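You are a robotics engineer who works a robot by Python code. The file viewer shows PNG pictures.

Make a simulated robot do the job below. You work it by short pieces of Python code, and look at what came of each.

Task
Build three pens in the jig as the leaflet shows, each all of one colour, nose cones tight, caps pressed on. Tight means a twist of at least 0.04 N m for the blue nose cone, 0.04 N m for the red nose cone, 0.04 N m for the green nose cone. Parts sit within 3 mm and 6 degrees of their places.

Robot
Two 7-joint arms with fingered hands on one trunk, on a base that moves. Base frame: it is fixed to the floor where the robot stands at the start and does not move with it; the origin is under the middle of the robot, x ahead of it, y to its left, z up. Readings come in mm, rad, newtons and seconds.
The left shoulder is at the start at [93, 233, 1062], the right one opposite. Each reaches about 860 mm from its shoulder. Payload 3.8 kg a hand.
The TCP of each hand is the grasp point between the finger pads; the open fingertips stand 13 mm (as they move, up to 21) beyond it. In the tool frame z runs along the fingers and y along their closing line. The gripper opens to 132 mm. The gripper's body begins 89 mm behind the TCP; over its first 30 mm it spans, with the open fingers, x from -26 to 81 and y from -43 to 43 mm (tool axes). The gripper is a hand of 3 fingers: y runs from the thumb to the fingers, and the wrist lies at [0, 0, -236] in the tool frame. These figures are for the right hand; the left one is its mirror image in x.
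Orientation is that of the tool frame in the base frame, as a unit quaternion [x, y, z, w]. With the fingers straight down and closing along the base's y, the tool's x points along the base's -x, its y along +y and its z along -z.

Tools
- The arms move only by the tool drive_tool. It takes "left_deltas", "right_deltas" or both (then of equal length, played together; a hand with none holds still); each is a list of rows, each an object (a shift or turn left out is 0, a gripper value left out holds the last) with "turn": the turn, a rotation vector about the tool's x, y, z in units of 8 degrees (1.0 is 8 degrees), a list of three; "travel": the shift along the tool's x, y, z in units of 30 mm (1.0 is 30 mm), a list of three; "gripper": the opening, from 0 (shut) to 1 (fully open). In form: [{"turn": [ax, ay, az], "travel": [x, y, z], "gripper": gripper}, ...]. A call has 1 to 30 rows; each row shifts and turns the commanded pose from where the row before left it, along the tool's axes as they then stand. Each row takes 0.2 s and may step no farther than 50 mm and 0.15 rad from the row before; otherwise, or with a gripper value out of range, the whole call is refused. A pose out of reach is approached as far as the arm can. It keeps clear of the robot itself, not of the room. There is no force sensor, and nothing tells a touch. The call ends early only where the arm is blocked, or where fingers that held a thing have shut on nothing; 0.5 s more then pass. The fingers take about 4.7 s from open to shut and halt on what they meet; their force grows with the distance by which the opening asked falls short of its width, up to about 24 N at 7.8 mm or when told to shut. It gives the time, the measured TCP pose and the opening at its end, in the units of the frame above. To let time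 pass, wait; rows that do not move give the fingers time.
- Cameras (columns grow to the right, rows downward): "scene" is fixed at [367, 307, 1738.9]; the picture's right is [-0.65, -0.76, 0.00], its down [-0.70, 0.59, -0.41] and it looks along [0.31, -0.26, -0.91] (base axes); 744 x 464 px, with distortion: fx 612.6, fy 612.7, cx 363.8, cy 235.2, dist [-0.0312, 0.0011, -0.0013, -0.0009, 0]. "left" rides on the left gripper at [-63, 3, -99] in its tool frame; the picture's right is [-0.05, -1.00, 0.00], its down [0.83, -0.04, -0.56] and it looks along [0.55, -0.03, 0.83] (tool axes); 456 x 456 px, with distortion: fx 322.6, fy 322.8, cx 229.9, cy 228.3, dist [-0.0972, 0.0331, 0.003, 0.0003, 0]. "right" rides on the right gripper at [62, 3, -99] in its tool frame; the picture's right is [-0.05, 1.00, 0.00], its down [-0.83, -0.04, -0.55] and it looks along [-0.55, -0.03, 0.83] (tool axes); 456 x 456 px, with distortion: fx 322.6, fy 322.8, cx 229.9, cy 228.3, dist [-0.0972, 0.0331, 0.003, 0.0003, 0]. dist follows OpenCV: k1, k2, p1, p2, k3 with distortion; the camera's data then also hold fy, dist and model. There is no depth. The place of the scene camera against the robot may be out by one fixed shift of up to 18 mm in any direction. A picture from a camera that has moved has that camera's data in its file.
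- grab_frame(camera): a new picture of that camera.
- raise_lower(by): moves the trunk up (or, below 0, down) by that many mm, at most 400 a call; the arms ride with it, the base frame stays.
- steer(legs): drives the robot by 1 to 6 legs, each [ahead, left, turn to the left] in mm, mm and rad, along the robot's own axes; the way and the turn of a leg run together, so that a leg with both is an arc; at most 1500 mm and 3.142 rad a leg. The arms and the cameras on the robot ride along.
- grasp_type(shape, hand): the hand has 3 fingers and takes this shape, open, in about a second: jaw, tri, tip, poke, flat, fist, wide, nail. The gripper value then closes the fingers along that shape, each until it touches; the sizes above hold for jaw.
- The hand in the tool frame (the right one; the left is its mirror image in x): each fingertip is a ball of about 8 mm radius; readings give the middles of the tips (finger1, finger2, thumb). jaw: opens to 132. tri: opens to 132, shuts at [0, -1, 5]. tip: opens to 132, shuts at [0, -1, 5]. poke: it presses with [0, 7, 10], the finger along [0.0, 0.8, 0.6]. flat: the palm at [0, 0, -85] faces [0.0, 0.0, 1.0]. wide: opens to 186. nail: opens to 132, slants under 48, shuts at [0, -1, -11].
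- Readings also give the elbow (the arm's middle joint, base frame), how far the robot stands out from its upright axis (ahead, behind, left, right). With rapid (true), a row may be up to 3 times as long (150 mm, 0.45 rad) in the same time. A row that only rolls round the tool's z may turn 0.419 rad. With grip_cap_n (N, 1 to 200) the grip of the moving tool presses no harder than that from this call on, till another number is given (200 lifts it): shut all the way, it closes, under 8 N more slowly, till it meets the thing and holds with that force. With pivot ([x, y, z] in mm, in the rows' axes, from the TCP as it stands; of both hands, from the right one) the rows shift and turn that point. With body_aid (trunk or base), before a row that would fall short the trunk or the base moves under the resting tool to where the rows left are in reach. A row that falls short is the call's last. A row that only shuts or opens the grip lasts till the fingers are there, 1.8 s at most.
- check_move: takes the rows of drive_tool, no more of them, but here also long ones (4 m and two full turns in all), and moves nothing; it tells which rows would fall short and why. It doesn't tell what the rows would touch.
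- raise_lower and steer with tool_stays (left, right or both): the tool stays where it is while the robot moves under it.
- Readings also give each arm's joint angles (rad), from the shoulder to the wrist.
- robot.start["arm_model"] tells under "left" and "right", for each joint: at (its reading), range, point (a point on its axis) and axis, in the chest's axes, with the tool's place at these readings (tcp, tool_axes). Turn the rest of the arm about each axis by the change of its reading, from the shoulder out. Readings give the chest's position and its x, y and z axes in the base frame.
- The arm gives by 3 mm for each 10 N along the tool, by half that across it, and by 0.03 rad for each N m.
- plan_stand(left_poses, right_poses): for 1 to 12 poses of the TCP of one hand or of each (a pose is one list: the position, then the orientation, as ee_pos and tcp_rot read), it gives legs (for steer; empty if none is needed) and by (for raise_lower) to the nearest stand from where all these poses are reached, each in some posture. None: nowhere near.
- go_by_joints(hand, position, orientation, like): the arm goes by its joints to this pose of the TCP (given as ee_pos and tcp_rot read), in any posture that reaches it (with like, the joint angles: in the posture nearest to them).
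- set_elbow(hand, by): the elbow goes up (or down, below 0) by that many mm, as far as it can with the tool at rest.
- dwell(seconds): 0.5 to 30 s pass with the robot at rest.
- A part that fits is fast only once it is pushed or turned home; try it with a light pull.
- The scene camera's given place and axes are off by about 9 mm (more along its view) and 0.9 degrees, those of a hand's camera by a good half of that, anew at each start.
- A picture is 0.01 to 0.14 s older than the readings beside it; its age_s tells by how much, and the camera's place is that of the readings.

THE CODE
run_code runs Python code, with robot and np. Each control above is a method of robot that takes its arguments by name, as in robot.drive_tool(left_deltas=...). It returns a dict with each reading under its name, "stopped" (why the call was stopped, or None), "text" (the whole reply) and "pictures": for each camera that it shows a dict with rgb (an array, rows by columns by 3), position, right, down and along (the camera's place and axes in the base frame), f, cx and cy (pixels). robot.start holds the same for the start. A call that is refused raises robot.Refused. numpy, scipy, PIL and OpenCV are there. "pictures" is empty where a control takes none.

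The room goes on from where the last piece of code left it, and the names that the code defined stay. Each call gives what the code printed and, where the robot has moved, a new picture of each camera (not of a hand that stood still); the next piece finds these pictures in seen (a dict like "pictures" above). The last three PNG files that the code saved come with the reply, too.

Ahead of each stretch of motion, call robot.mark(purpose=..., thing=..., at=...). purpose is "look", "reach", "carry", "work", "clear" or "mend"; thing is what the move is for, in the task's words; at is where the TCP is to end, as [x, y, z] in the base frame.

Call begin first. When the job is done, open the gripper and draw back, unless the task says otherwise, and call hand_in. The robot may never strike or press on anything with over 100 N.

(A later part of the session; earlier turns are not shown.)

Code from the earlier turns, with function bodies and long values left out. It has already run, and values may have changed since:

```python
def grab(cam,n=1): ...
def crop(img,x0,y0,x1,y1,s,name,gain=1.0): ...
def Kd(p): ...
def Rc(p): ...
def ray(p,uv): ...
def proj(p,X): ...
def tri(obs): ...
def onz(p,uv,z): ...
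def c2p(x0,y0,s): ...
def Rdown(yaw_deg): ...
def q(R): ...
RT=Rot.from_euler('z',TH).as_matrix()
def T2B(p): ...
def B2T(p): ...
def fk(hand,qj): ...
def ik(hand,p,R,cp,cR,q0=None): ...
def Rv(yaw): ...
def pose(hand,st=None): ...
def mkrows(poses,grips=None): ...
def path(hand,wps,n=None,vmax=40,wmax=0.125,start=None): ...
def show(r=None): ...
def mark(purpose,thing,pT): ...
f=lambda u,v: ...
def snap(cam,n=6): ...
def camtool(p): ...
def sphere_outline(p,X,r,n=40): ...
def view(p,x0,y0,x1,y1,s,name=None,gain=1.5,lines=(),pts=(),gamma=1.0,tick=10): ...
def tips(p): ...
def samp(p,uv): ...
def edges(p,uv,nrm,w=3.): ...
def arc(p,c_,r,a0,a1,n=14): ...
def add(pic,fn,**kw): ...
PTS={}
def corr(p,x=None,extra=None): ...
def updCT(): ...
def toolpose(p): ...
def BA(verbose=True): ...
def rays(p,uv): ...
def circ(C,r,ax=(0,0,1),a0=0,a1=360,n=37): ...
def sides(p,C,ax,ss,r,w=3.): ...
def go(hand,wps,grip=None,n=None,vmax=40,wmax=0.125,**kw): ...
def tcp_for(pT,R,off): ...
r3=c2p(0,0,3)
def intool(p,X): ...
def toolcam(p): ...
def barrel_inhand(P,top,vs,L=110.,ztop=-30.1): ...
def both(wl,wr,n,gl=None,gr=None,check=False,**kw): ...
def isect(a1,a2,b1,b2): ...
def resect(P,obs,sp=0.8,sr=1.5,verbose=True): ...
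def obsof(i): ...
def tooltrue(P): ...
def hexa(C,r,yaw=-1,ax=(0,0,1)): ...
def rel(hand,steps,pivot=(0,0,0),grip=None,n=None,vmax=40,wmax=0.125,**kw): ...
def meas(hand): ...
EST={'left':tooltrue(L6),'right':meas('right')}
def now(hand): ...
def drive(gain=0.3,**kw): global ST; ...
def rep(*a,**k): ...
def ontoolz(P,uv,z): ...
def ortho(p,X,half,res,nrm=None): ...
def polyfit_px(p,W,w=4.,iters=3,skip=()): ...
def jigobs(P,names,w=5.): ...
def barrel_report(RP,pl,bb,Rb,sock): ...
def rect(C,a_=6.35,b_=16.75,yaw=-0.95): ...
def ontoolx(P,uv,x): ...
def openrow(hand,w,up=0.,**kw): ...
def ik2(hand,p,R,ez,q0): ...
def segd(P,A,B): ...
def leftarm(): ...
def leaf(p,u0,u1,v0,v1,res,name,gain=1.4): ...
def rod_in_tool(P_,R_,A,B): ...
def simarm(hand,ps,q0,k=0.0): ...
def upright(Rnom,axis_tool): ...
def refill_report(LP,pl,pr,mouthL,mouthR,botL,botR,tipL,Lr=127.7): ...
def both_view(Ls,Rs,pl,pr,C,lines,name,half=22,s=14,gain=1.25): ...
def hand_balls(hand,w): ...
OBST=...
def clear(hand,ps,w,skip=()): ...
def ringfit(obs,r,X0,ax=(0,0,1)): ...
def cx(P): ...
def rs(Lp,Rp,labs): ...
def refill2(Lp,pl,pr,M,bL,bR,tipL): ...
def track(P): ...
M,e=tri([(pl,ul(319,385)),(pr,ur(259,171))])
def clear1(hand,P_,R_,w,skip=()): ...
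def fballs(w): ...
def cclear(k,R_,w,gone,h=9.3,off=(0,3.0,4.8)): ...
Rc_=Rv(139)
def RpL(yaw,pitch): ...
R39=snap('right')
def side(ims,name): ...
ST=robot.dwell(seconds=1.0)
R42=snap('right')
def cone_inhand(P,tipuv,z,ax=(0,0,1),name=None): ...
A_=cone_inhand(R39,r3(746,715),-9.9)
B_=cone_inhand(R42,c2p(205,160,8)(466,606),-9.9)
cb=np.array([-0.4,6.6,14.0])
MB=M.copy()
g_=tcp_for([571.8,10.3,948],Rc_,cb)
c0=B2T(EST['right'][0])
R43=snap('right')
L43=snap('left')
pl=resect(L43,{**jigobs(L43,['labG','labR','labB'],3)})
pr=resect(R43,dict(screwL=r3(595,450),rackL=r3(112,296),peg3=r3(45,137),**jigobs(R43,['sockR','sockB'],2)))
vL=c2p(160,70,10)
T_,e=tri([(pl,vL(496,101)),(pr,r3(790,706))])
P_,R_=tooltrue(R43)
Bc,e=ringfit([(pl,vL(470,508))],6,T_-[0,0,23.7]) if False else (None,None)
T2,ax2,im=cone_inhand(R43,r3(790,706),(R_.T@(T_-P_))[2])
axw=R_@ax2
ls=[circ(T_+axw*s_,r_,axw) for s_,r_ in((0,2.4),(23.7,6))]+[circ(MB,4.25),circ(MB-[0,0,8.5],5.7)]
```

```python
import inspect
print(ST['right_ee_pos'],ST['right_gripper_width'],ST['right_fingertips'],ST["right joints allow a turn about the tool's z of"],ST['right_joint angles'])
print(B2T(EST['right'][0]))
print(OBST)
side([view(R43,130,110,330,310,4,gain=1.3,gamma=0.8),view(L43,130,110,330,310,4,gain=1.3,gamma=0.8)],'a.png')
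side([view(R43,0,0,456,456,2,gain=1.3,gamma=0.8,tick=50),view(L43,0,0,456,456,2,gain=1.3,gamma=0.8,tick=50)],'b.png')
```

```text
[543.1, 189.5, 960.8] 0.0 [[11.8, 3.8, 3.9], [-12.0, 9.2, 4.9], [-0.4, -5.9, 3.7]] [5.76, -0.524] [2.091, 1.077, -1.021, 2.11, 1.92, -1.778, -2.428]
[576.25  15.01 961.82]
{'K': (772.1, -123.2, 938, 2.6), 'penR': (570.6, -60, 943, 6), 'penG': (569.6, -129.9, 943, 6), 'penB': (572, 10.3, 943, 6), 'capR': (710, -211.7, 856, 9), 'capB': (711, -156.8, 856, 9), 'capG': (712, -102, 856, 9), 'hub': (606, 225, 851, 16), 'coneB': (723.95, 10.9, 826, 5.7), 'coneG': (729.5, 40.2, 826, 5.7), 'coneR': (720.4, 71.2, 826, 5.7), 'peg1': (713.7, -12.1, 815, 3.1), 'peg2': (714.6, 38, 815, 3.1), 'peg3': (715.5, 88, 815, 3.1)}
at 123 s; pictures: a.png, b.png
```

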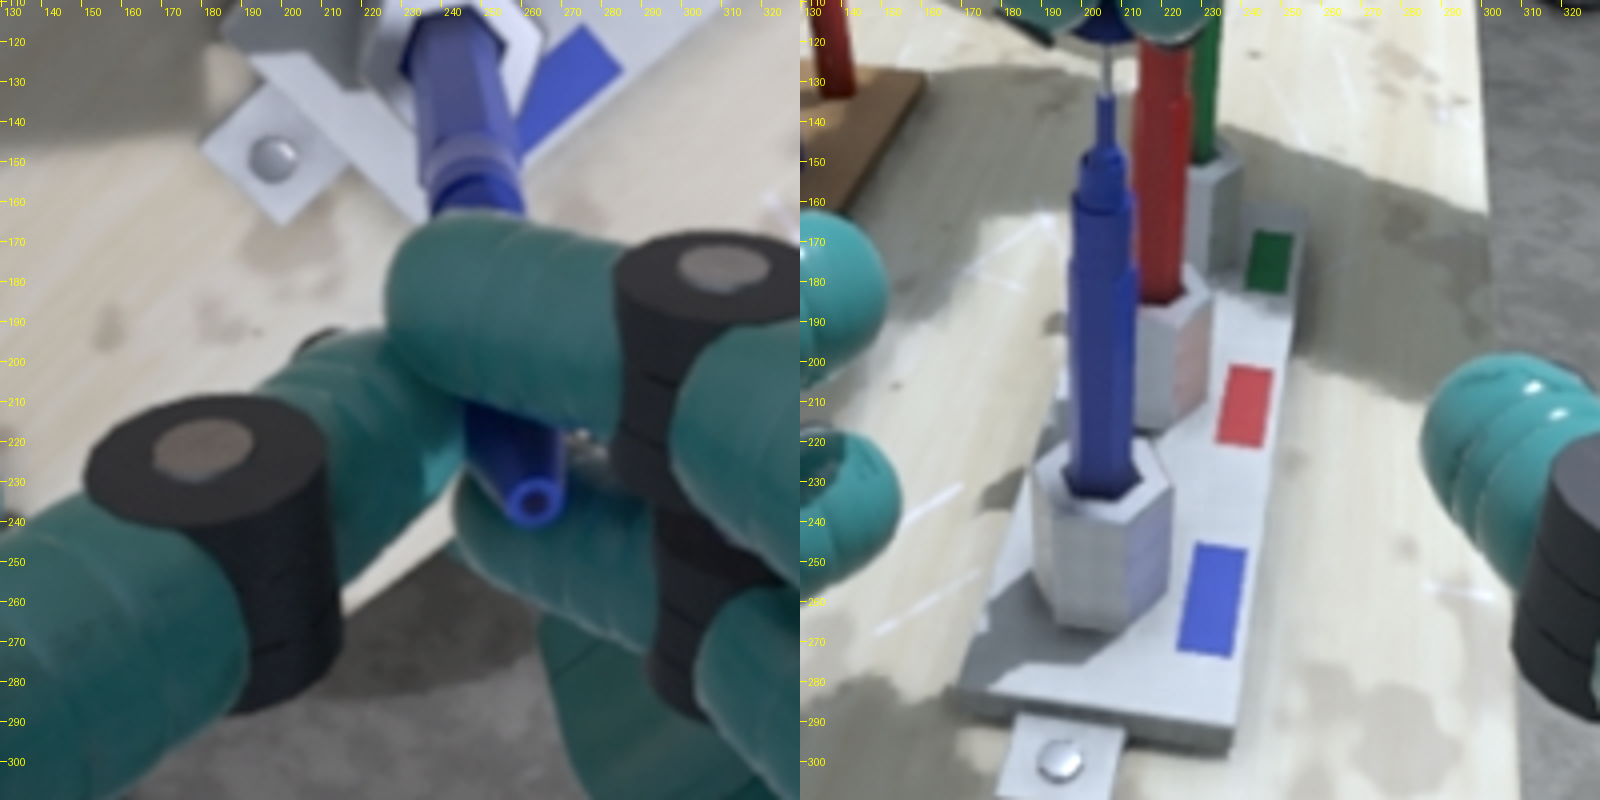

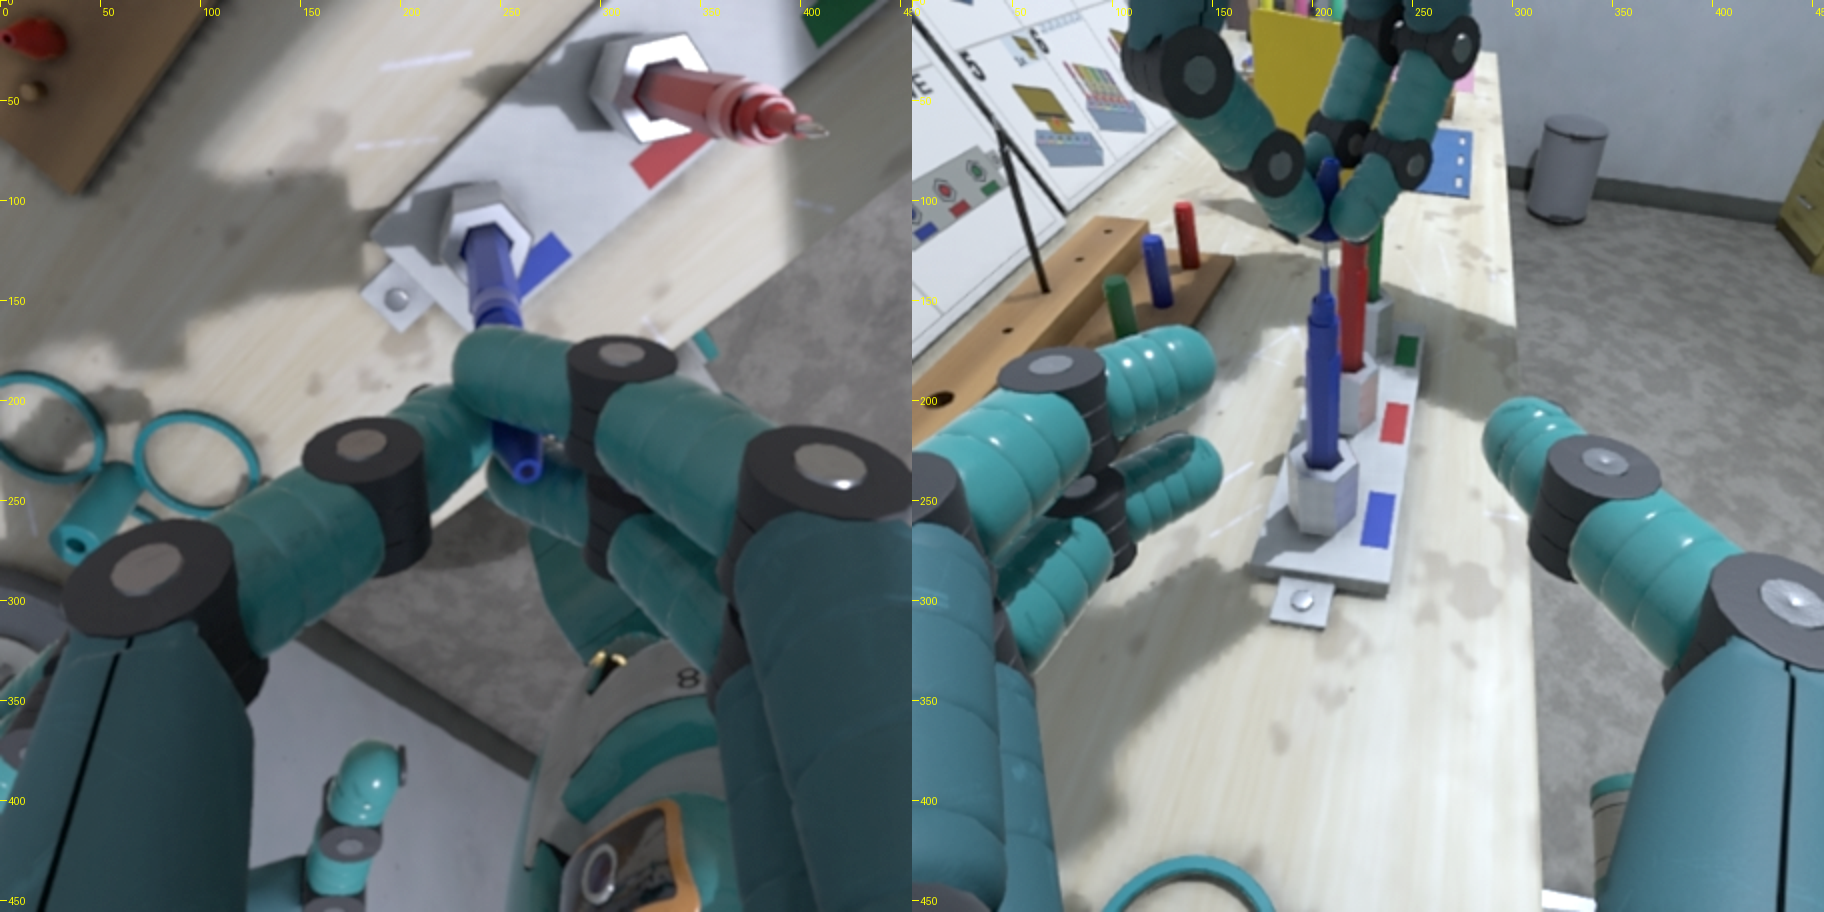

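```python
cbt=np.array([-1.0,6.7,15.8])
mark('carry','blue nose cone',(577,15.5,942))
rel('right',[((0.5,0.7,-6),(0,0.045,0)),((0.5,0.7,-20),None)],pivot=cbt,n=6)
R44=snap('right');L44=snap('left')
side([view(R44,180,120,310,270,6,gain=1.3,gamma=0.8),view(L44,165,75,255,185,8.2,gain=1.4,gamma=0.7)],'a.png')
side([view(L43,165,60,255,170,8.2,gain=1.4,gamma=0.7),view(L44,165,75,255,185,8.2,gain=1.4,gamma=0.7)],'b.png')
```

```text
NOTE ["right joints allow a turn about the tool's z of: [5.76, -0.524]"]
t=124.7 right cmd [577.45  15.71 941.58] meas-cmd [0.44 0.53 0.42] rot(mrad) [ 4.22 -0.1   0.7 ] w=0.0 tips [[11.8, 3.8, 3.9], [-12.0, 9.2, 4.9], [-0.4, -5.9, 3.7]] stopped=None
at 125 s; pictures: scene, right, a.png, b.png
```

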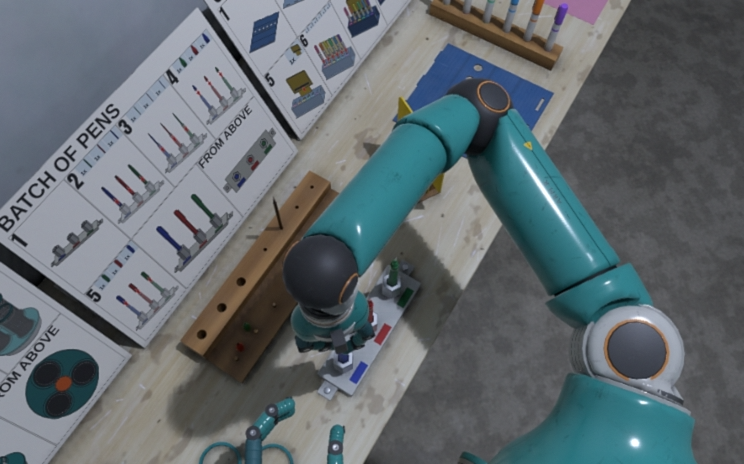

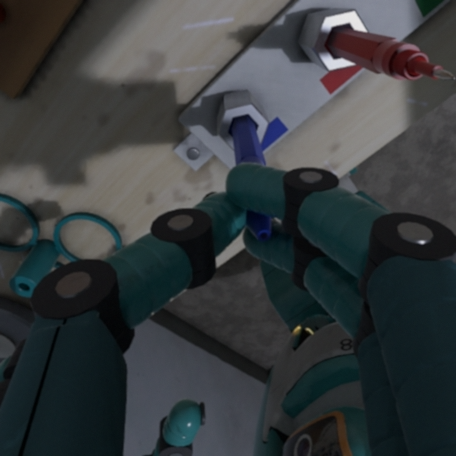

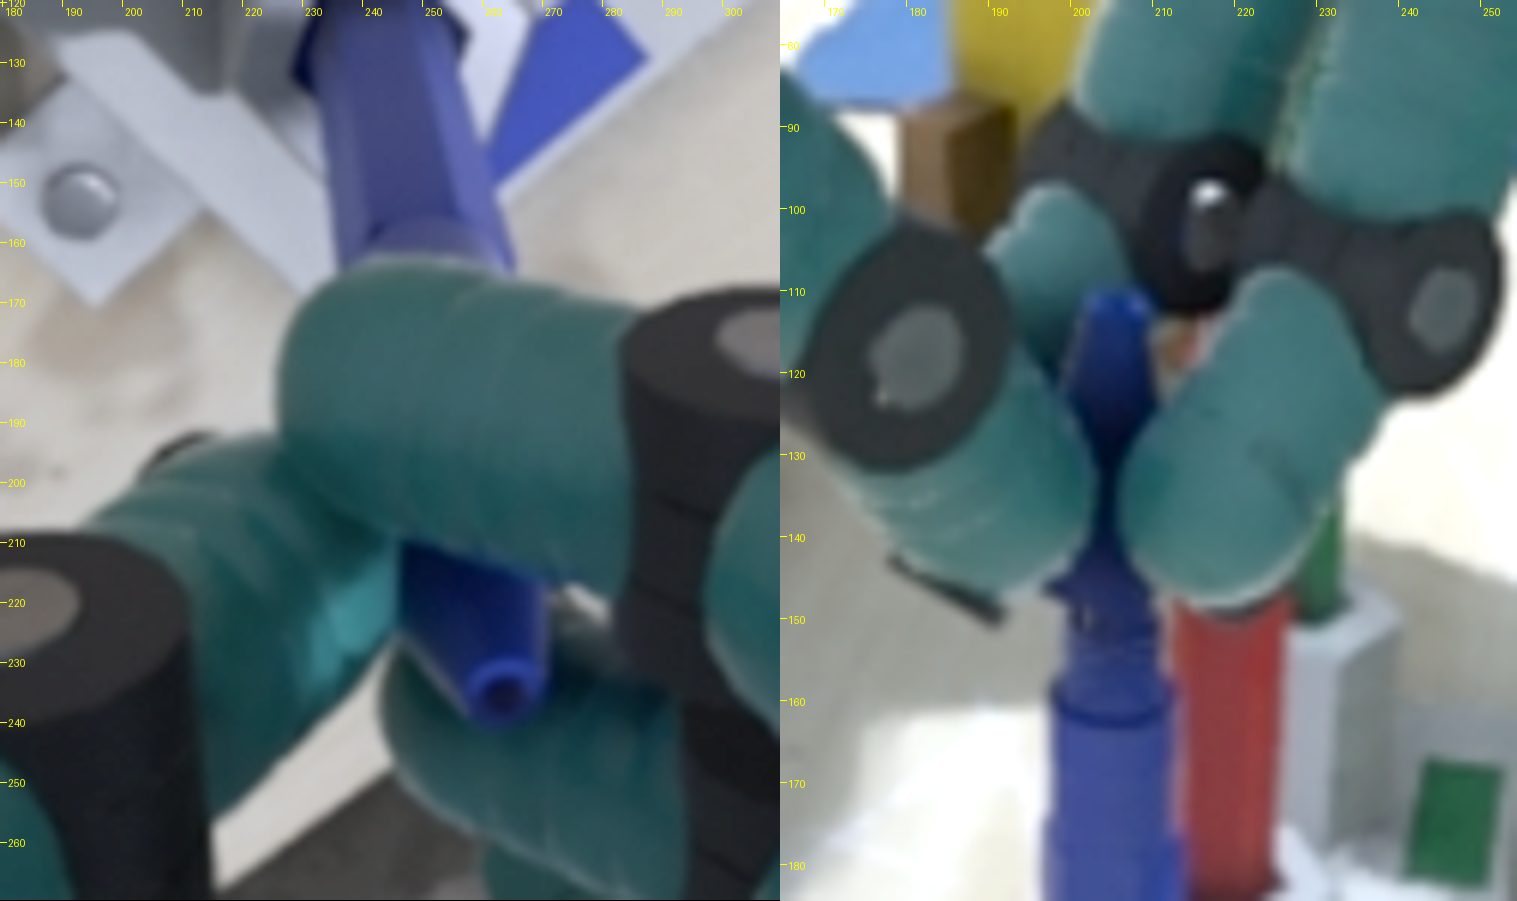

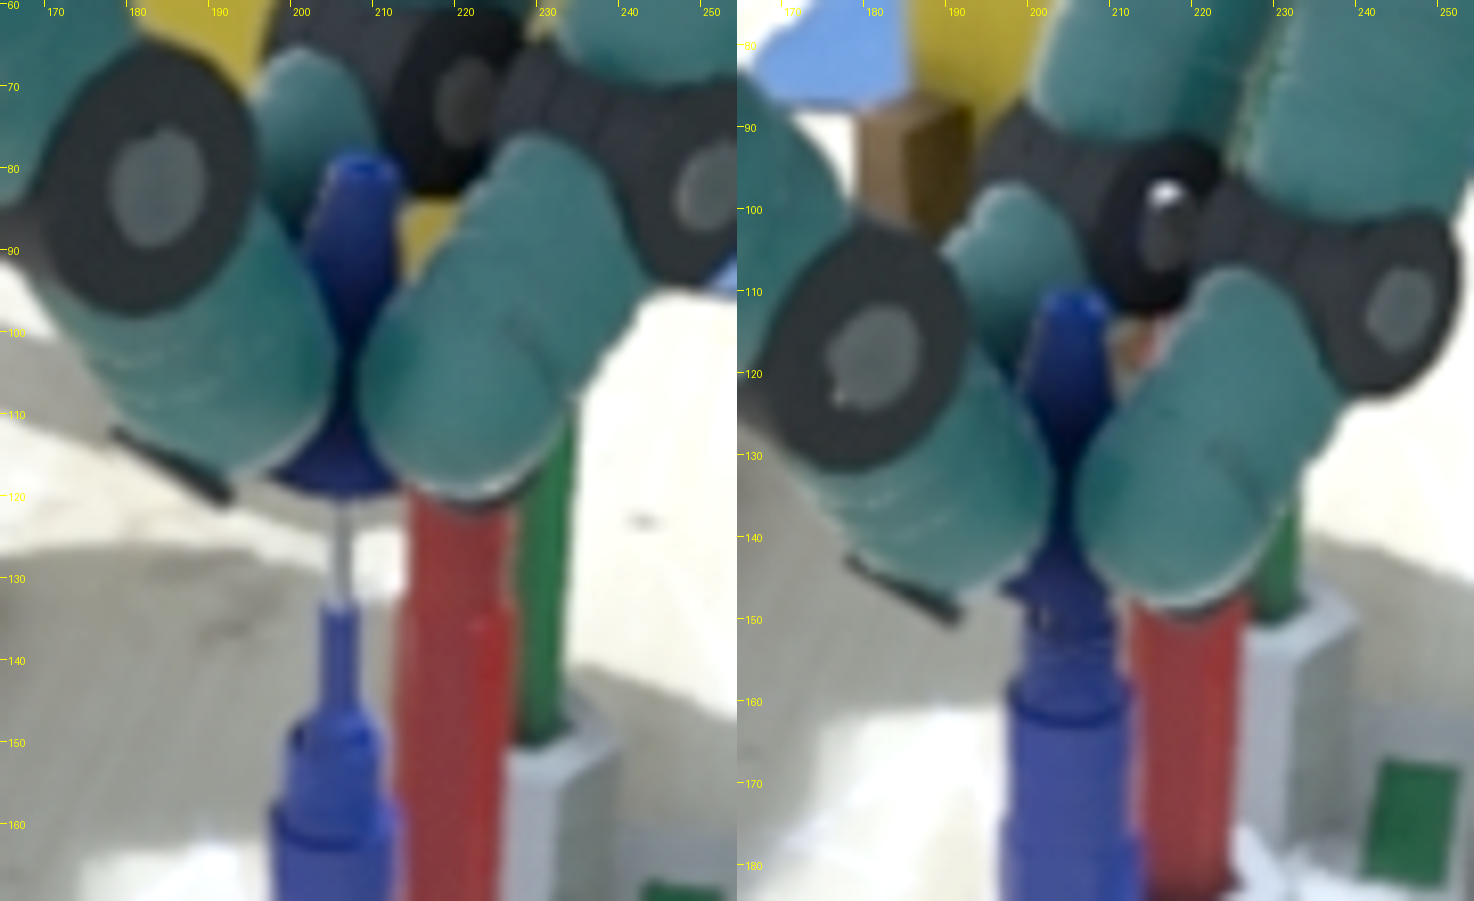

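```python
rel('right',[((-0.5,-0.2,-6),None)],pivot=cbt,n=2,gain=0)
R45=snap('right');L45=snap('left')
side([view(R45,180,120,310,270,6,gain=1.3,gamma=0.8),view(L45,165,85,255,195,8.2,gain=1.4,gamma=0.7)],'a.png')
```

```text
NOTE ["right joints allow a turn about the tool's z of: [5.76, -0.524]"]
t=125.6 right cmd [577.08  15.67 935.7 ] meas-cmd [-0.82  0.77 -0.54] rot(mrad) [ 1.95 -1.34 -0.74] w=0.0 tips [[12.3, 3.1, 4.2], [-12.1, 3.6, 3.4], [0.2, -2.0, 2.4]] stopped=None
at 126 s; pictures: scene, right, a.png
```

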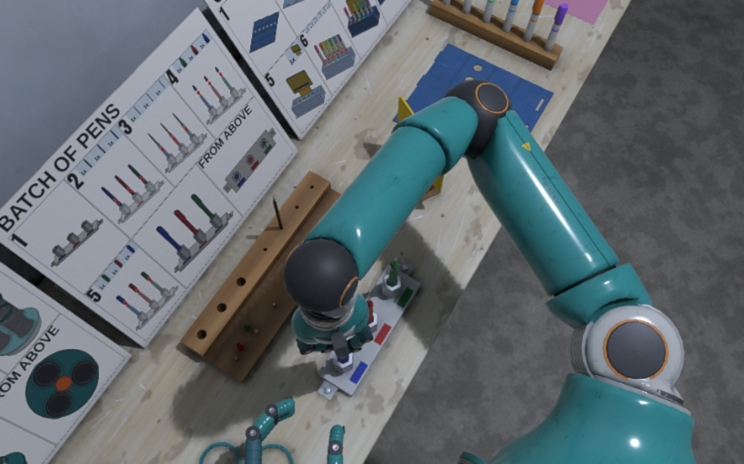

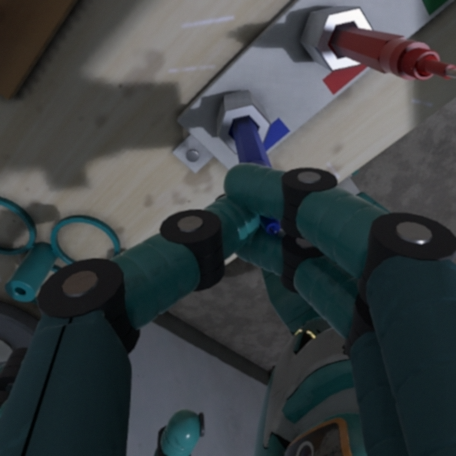

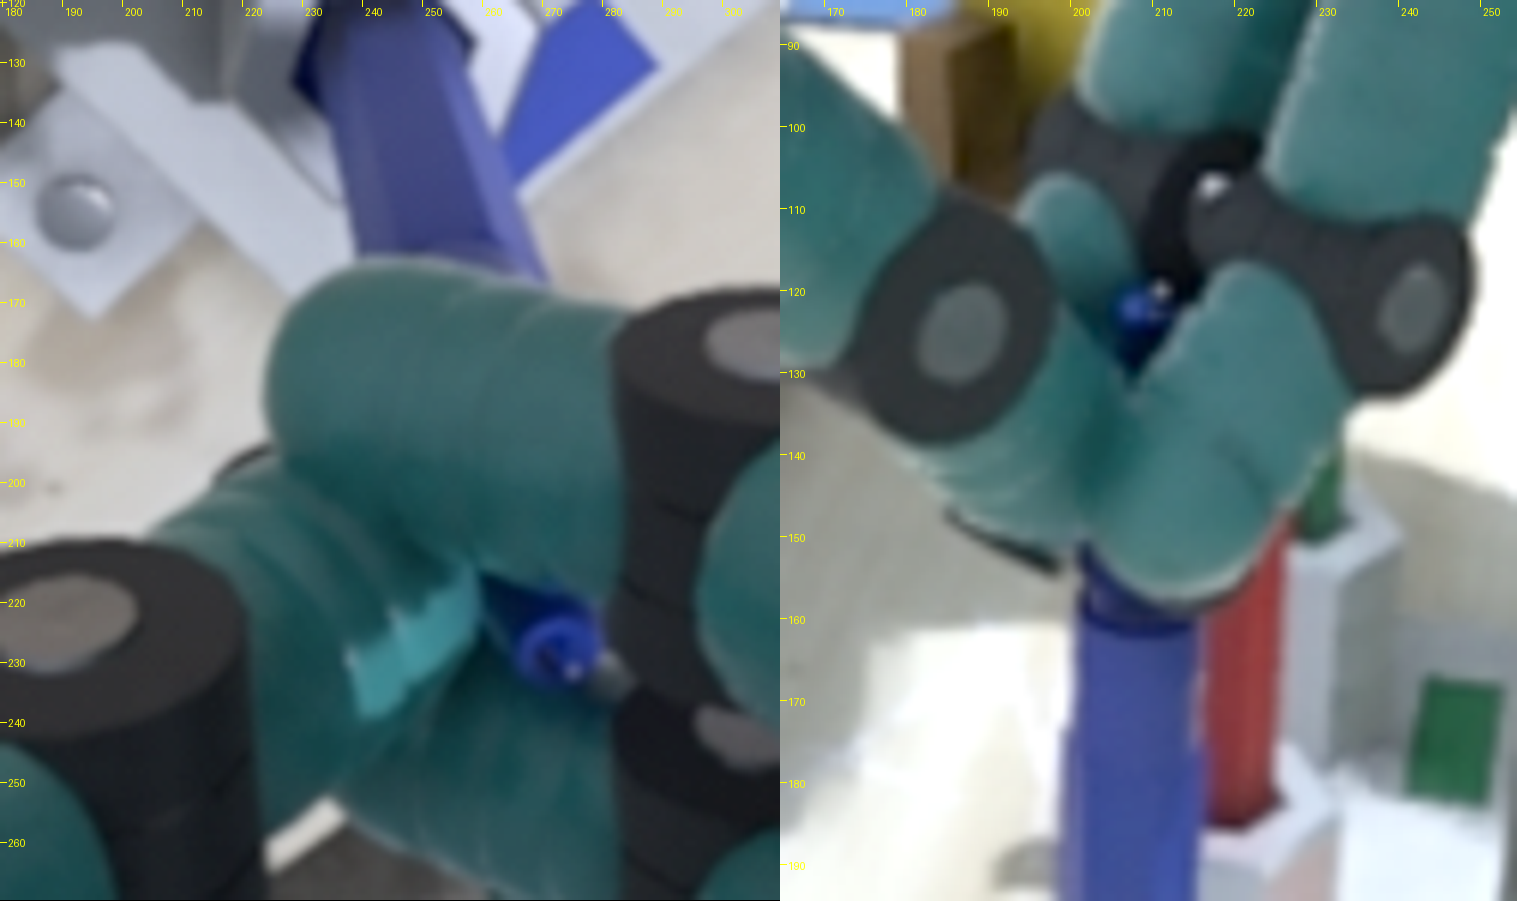

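```python
mark('mend','blue nose cone',(575,13,943))
P0,R0_=now('right'); print(B2T(P0), RT.T@R0_)
tg=tcp_for([571.6,11.0,947.3],Rv(139),(0,5.0,4.8)); print(tg)
go('right',[(tg,Rv(139))],grip=13,n=3,grip_cap_n=5.5)
R46=snap('right');L46=snap('left'); print(L46['r']['right_fingertips'])
side([view(R46,180,120,310,270,6,gain=1.3,gamma=0.8),view(L46,165,85,255,195,8.2,gain=1.4,gamma=0.7)],'a.png')
```

```text
[577.08  15.67 935.7 ] [[ 0.75 -0.66 -0.05]
 [-0.66 -0.75  0.  ]
 [-0.04  0.03 -1.  ]]
[574.88  14.77 952.1 ]
NOTE ["right joints allow a turn about the tool's z of: [5.585, -0.524]"]
t=126.7 right cmd [574.88  14.77 952.1 ] meas-cmd [-0.58  0.9  -0.52] rot(mrad) [-0.67  3.48  2.22] w=11.9 tips [[11.3, 14.0, 5.0], [-11.9, 14.1, 5.0], [-0.7, -16.5, 4.7]] stopped=None
Traceback (most recent call last):
  File "code84", line 5, in <module>
    R46=snap('right');L46=snap('left'); print(L46['r']['right_fingertips'])
                                              ~~~~~~~~^^^^^^^^^^^^^^^^^^^^
KeyError: 'right_fingertips'
at 127 s; pictures: scene, right
```

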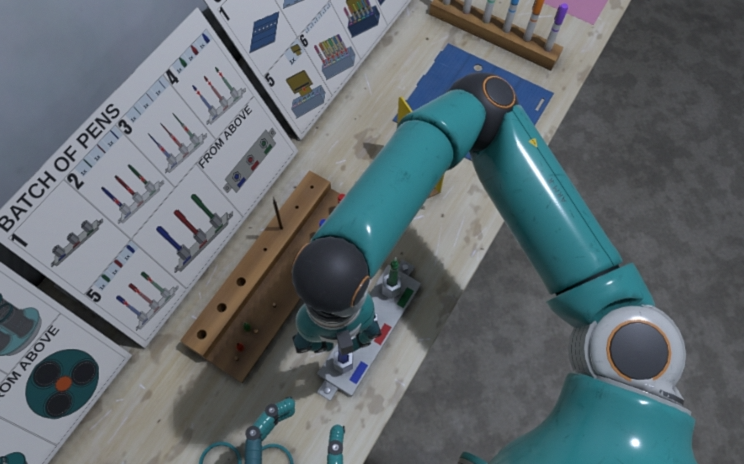

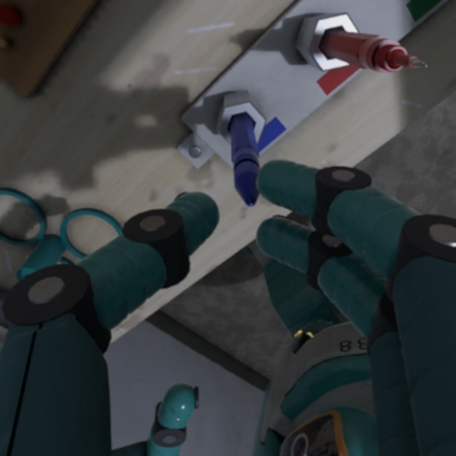

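```python
side([view(R46,205,125,285,215,10,gain=1.6,gamma=0.7),view(L46,170,105,240,180,12,gain=1.4,gamma=0.7)],'a.png')
print(L43.get('extra'),R43.get('extra'))
print(L46['position']-L43['position'])
```

```text
[ 0.28 -0.12  0.11 -0.12 -0.24  0.39] [ 0.38 -0.94 -0.05  0.35 -1.31 -1.45]
[ 0.   0.  -0.1]
at 127 s; pictures: a.png
```

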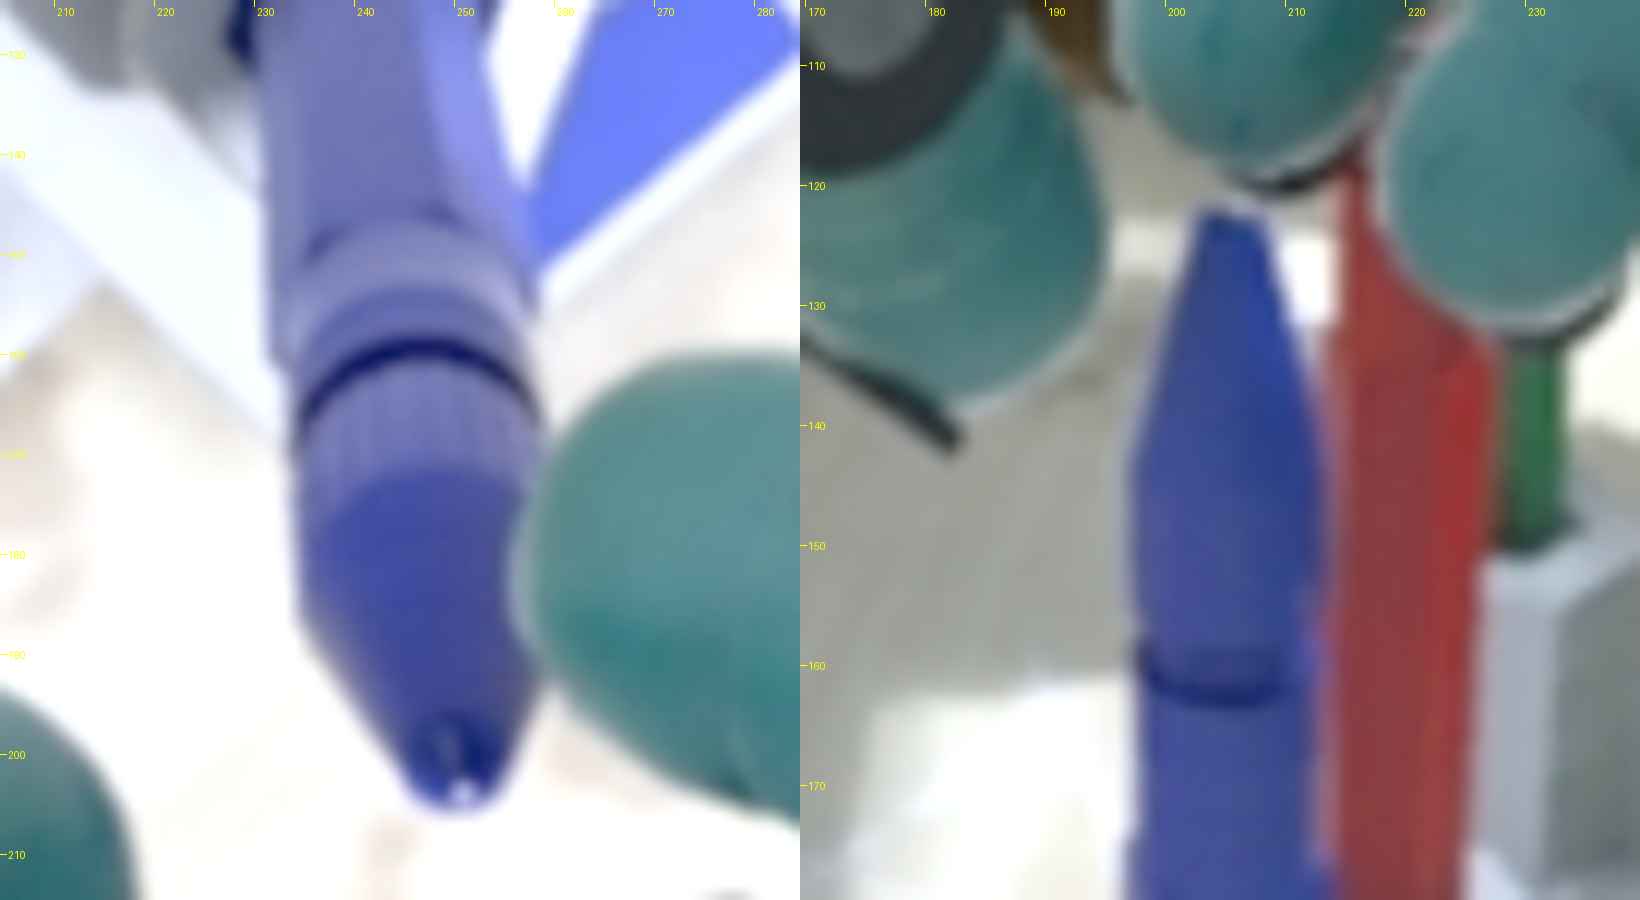

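```python
pr=resect(R46,jigobs(R46,['labG','labR','labB','sockR','sockB']))
L46['extra']=L43['extra']; pl=corr(L46,None,L46['extra'])
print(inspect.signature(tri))
X=tri([(pr,(250.0,200.6)),(pl,(205.3,123.0))]); print(X)
X=X[0] if isinstance(X,tuple) else X
print('tip',B2T(X))
Pt,Rt=tooltrue(R46); print('true tool',B2T(Pt),'est',B2T(EST['right'][0]),'in tool',Rt.T@(X-Pt))
for nm,a,b in (('base',(246.3,160.3),(205,158.7)),('shoulder',(246.3,158.2),(205,163.2))):
    x,res=ringfit([(pr,a),(pl,b)],5.9,X-np.array([0,0,24])); print(nm,B2T(x),res)
ax_=np.array([0,0,1.])
for p_ in (pr,pl):
    o=sides(p_,T2B([571.8,10.6,0]),ax_,[850,860,870,880,890,905,920,925],6.2); print(((o[1]+o[2])/2).round(2),(o[2]-o[1]).round(1),B2T(o[4]))
```

```text
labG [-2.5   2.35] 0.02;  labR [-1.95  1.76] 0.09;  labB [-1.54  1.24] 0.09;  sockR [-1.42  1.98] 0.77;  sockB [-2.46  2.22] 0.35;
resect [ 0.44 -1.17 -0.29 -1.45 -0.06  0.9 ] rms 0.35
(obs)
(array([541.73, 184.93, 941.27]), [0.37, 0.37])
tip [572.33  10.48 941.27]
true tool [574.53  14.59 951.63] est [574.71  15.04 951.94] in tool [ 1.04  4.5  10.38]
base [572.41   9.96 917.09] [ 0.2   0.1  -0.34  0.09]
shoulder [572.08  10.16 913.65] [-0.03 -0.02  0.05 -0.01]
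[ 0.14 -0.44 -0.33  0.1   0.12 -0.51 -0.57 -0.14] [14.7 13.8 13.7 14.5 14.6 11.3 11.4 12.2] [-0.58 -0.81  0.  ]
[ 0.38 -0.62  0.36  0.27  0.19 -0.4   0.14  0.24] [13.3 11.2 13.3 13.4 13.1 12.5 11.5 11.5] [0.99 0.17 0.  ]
at 127 s; pictures: none, as the robot has not moved
```

```python
EST['right']=tooltrue(R46)
AXB=np.array([572.1,10.3]); OFF=np.array([-0.3,3.2,4.8])
tg=tcp_for([*AXB,922.7],Rv(160),OFF)
mark('reach','blue nose cone',tg)
go('right',[(tcp_for([*AXB,936],Rv(155),OFF),Rv(155)),(tg,Rv(160))],n=6)
drive(right_deltas=[{'gripper':0.7/132}],grip_cap_n=5.5,gain=0)
R47=snap('right');L47=snap('left')
side([view(R47,180,120,310,270,6,gain=1.3,gamma=0.8),view(L47,165,85,255,195,8.2,gain=1.4,gamma=0.7)],'a.png')
```

```text
NOTE ["right joints allow a turn about the tool's z of: [5.934, -0.175]"]
t=128.2 right cmd [573.48  13.2  927.5 ] meas-cmd [0.24 0.74 0.44] rot(mrad) [ 4.54  0.1  -7.68] w=12.3 tips [[11.3, 14.0, 5.0], [-11.9, 14.1, 5.0], [-0.7, -16.5, 4.7]] stopped=None
NOTE ["right joints allow a turn about the tool's z of: [5.934, -0.175]"]
t=129.5 right cmd [573.55  13.43 927.63] meas-cmd [0.18 0.3  0.45] rot(mrad) [ 2.67 -1.07 -7.19] w=0.9 tips [[11.8, 8.6, 4.9], [-11.6, 8.4, 5.3], [-0.1, -8.1, 3.6]] stopped=None
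at 130 s; pictures: scene, right, a.png
```

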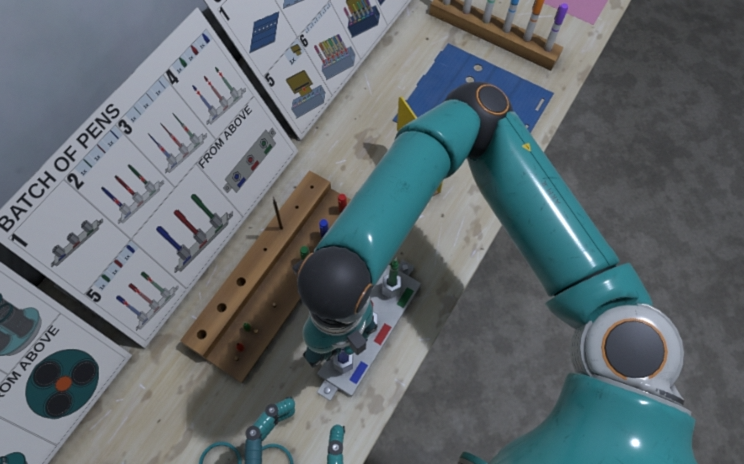

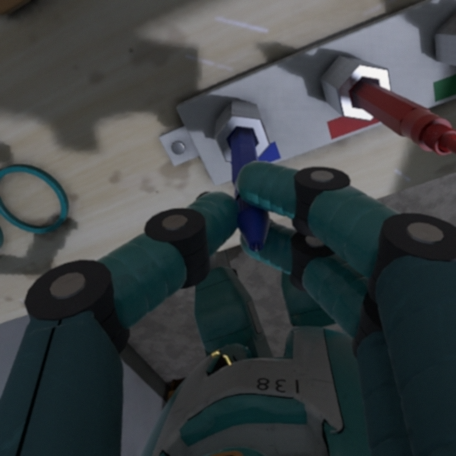

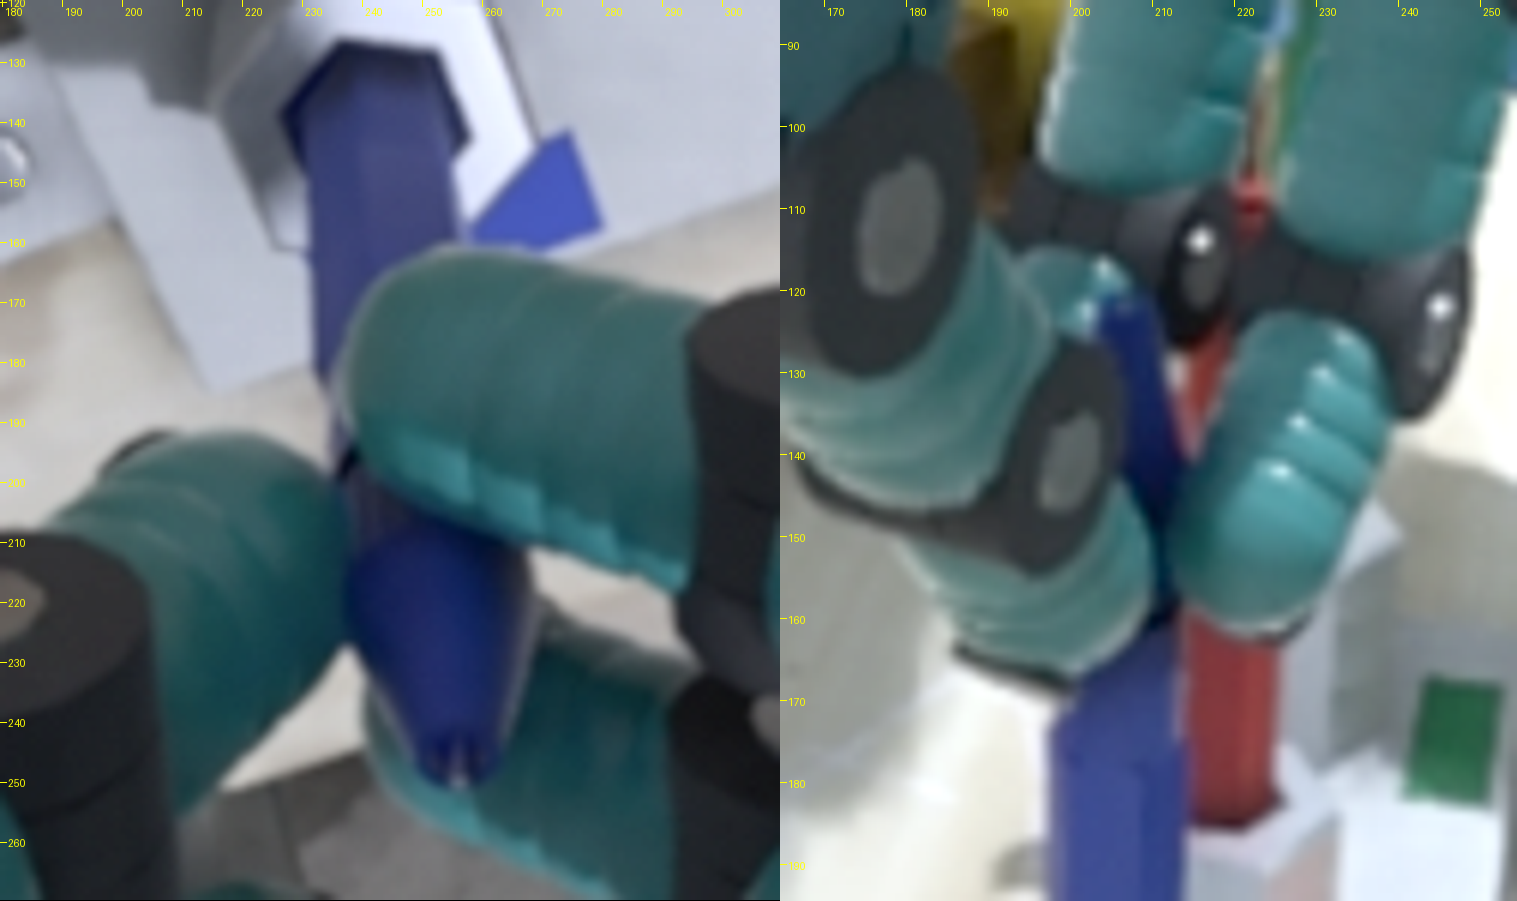

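```python
pc=toolcam(R47); print('tip in tool',onz(pc,(256,246.5),-14.3))
def screw(hand,AX,off,dyaw,dz,step=0.3,n=None,gain=0,**kw):
    """roll clockwise by dyaw (deg) about the tool-frame point off, which goes to the axis AX and sinks by dz"""
    P0,R0_=now(hand); off=np.array(off,float); c0=B2T(P0+R0_@off); Y=RT.T@R0_[:,1]; y0=np.degrees(np.arctan2(Y[1],Y[0]))-90
    if n is None: n=int(np.ceil(abs(np.radians(dyaw))/step))+1
    w=np.minimum(1,np.minimum(np.arange(n)+1,n-np.arange(n))/2.); u=np.cumsum(w)/w.sum(); ps=[(P0,R0_)]
    dz0,dz1=dz
    for i,x in enumerate(u):
        b=min(1,(i+1)/3); R_=Rv(y0-dyaw*x); c_=np.r_[c0[:2]*(1-b)+np.array(AX)*b,c0[2]-dz0*min(1,(i+1)/2)-dz1*x]
        ps.append((T2B(tcp_for(c_,R_,off)),R_))
    print('yaw',round(y0,1),'->',round(y0-dyaw,1),'pivot from',c0,'rows',n)
    return drive(**{hand+'_deltas':mkrows(ps)},gain=gain,**kw)
OFF2=np.array([0,4.6,4.8])
mark('work','blue nose cone',tcp_for([*AXB,920],Rv(-10),OFF2))
try:
    screw('right',AXB,OFF2,170,(1.8,1.0),step=0.25)
except robot.Refused as e:
    print('refused',e)
```

```text
tip in tool [ -1.34   4.67 -14.3 ]
yaw -200.1 -> -370.1 pivot from [571.97   9.11 922.83] rows 13
NOTE ["right joints allow a turn about the tool's z of: [2.967, -3.142]"]
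t=132.5 right cmd [571.29   5.77 924.83] meas-cmd [ 0.04 -0.59  1.21] rot(mrad) [-0.69  0.25 -8.15] w=0.0 tips [[12.1, 7.2, 3.8], [-11.6, 8.4, 5.3], [0.0, -6.7, 4.2]] stopped=None
at 132 s; pictures: scene, right
```

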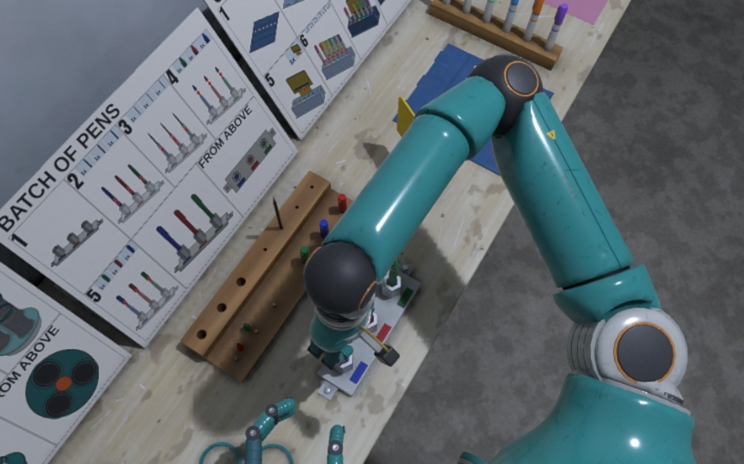

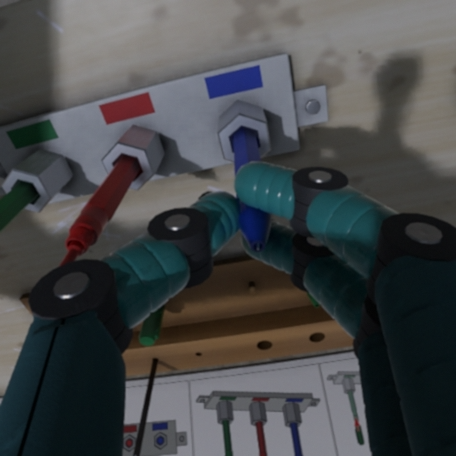

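```python
R48=snap('right');L48=snap('left')
side([view(R47,215,170,295,265,9,gain=1.6,gamma=0.6),view(R48,215,170,295,265,9,gain=1.6,gamma=0.6)],'a.png')
side([view(x,180,105,235,185,10,gain=1.4,gamma=0.7) for x in (L46,L47,L48)],'b.png')
```

```text
at 132 s; pictures: a.png, b.png
```

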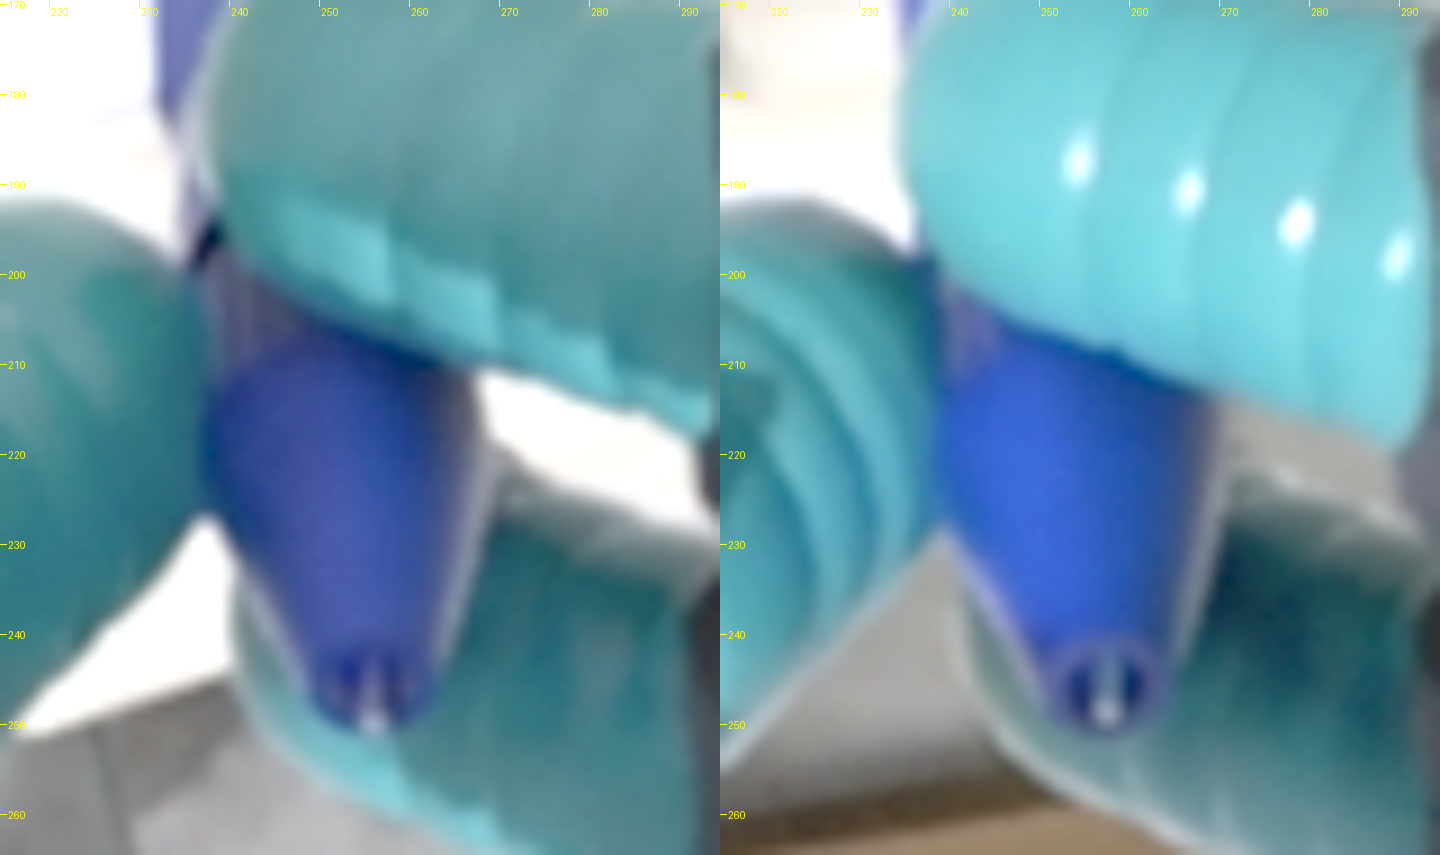

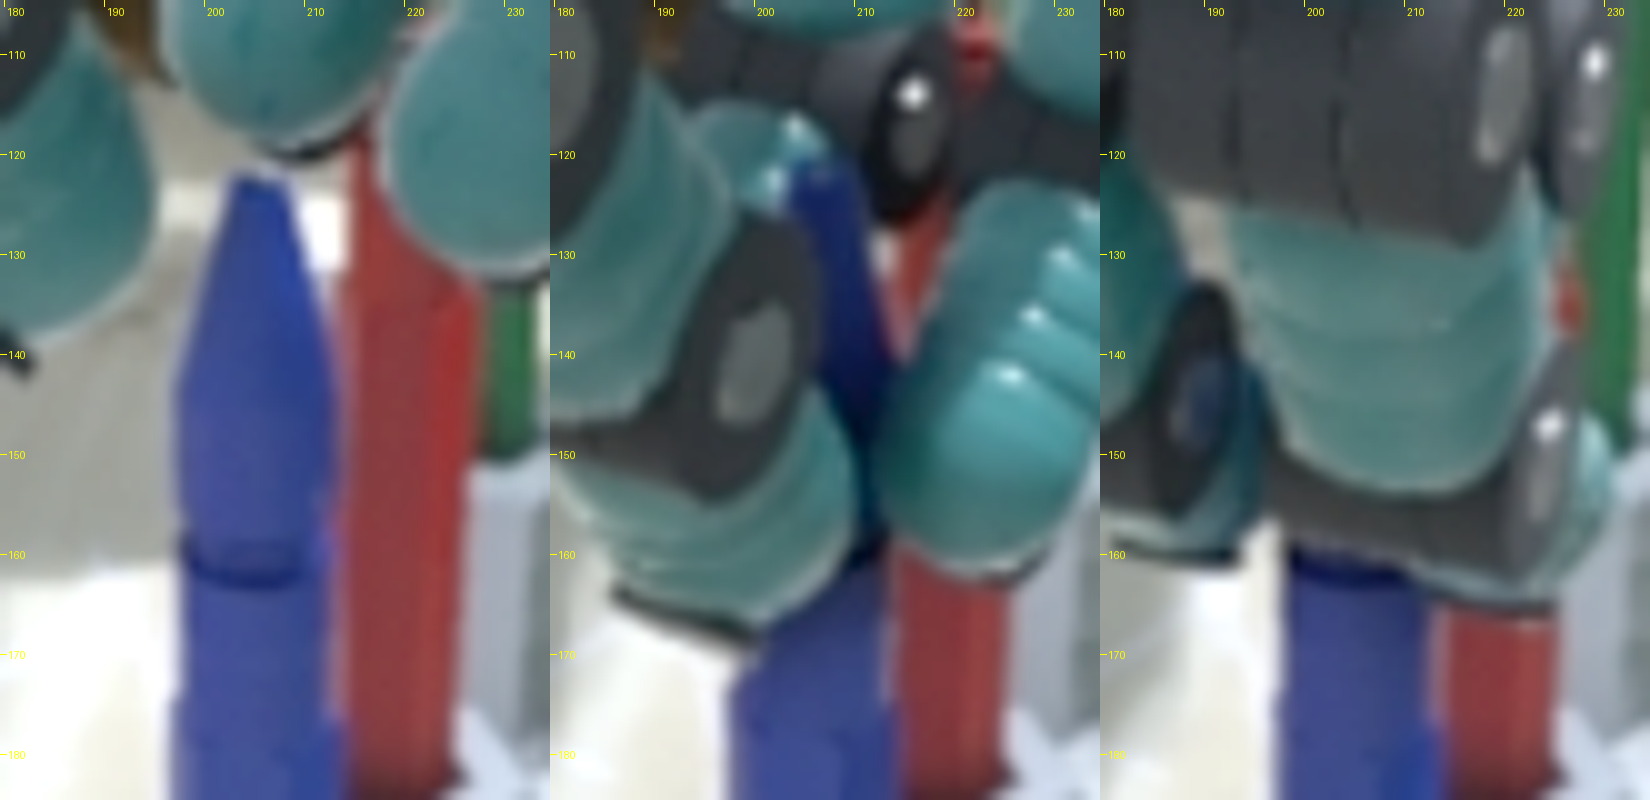

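```python
OFF2=np.array([-0.3,5.0,4.8])
mark('work','blue nose cone',tcp_for([*AXB,919],Rv(-172),OFF2))
screw('right',AXB,OFF2,162,(0,1.0),step=0.3)
R49=snap('right');L49=snap('left')
side([view(R47,215,170,295,265,9,gain=1.6,gamma=0.6),view(R49,215,170,295,265,9,gain=1.6,gamma=0.6)],'a.png')
side([view(x,180,105,235,185,10,gain=1.4,gamma=0.7) for x in (L46,L47,L49)],'b.png')
```

```text
yaw -10.1 -> -172.1 pivot from [572.47  10.64 920.03] rows 11
NOTE ["right joints allow a turn about the tool's z of: [0.175, -5.934]"]
t=135.0 right cmd [571.71  15.29 923.83] meas-cmd [-0.08  0.22  1.04] rot(mrad) [ 0.97  0.18 -2.85] w=0.0 tips [[12.2, 6.3, 4.0], [-11.6, 8.4, 5.3], [0.0, -6.7, 4.2]] stopped=None
at 135 s; pictures: scene, right, a.png, b.png
```

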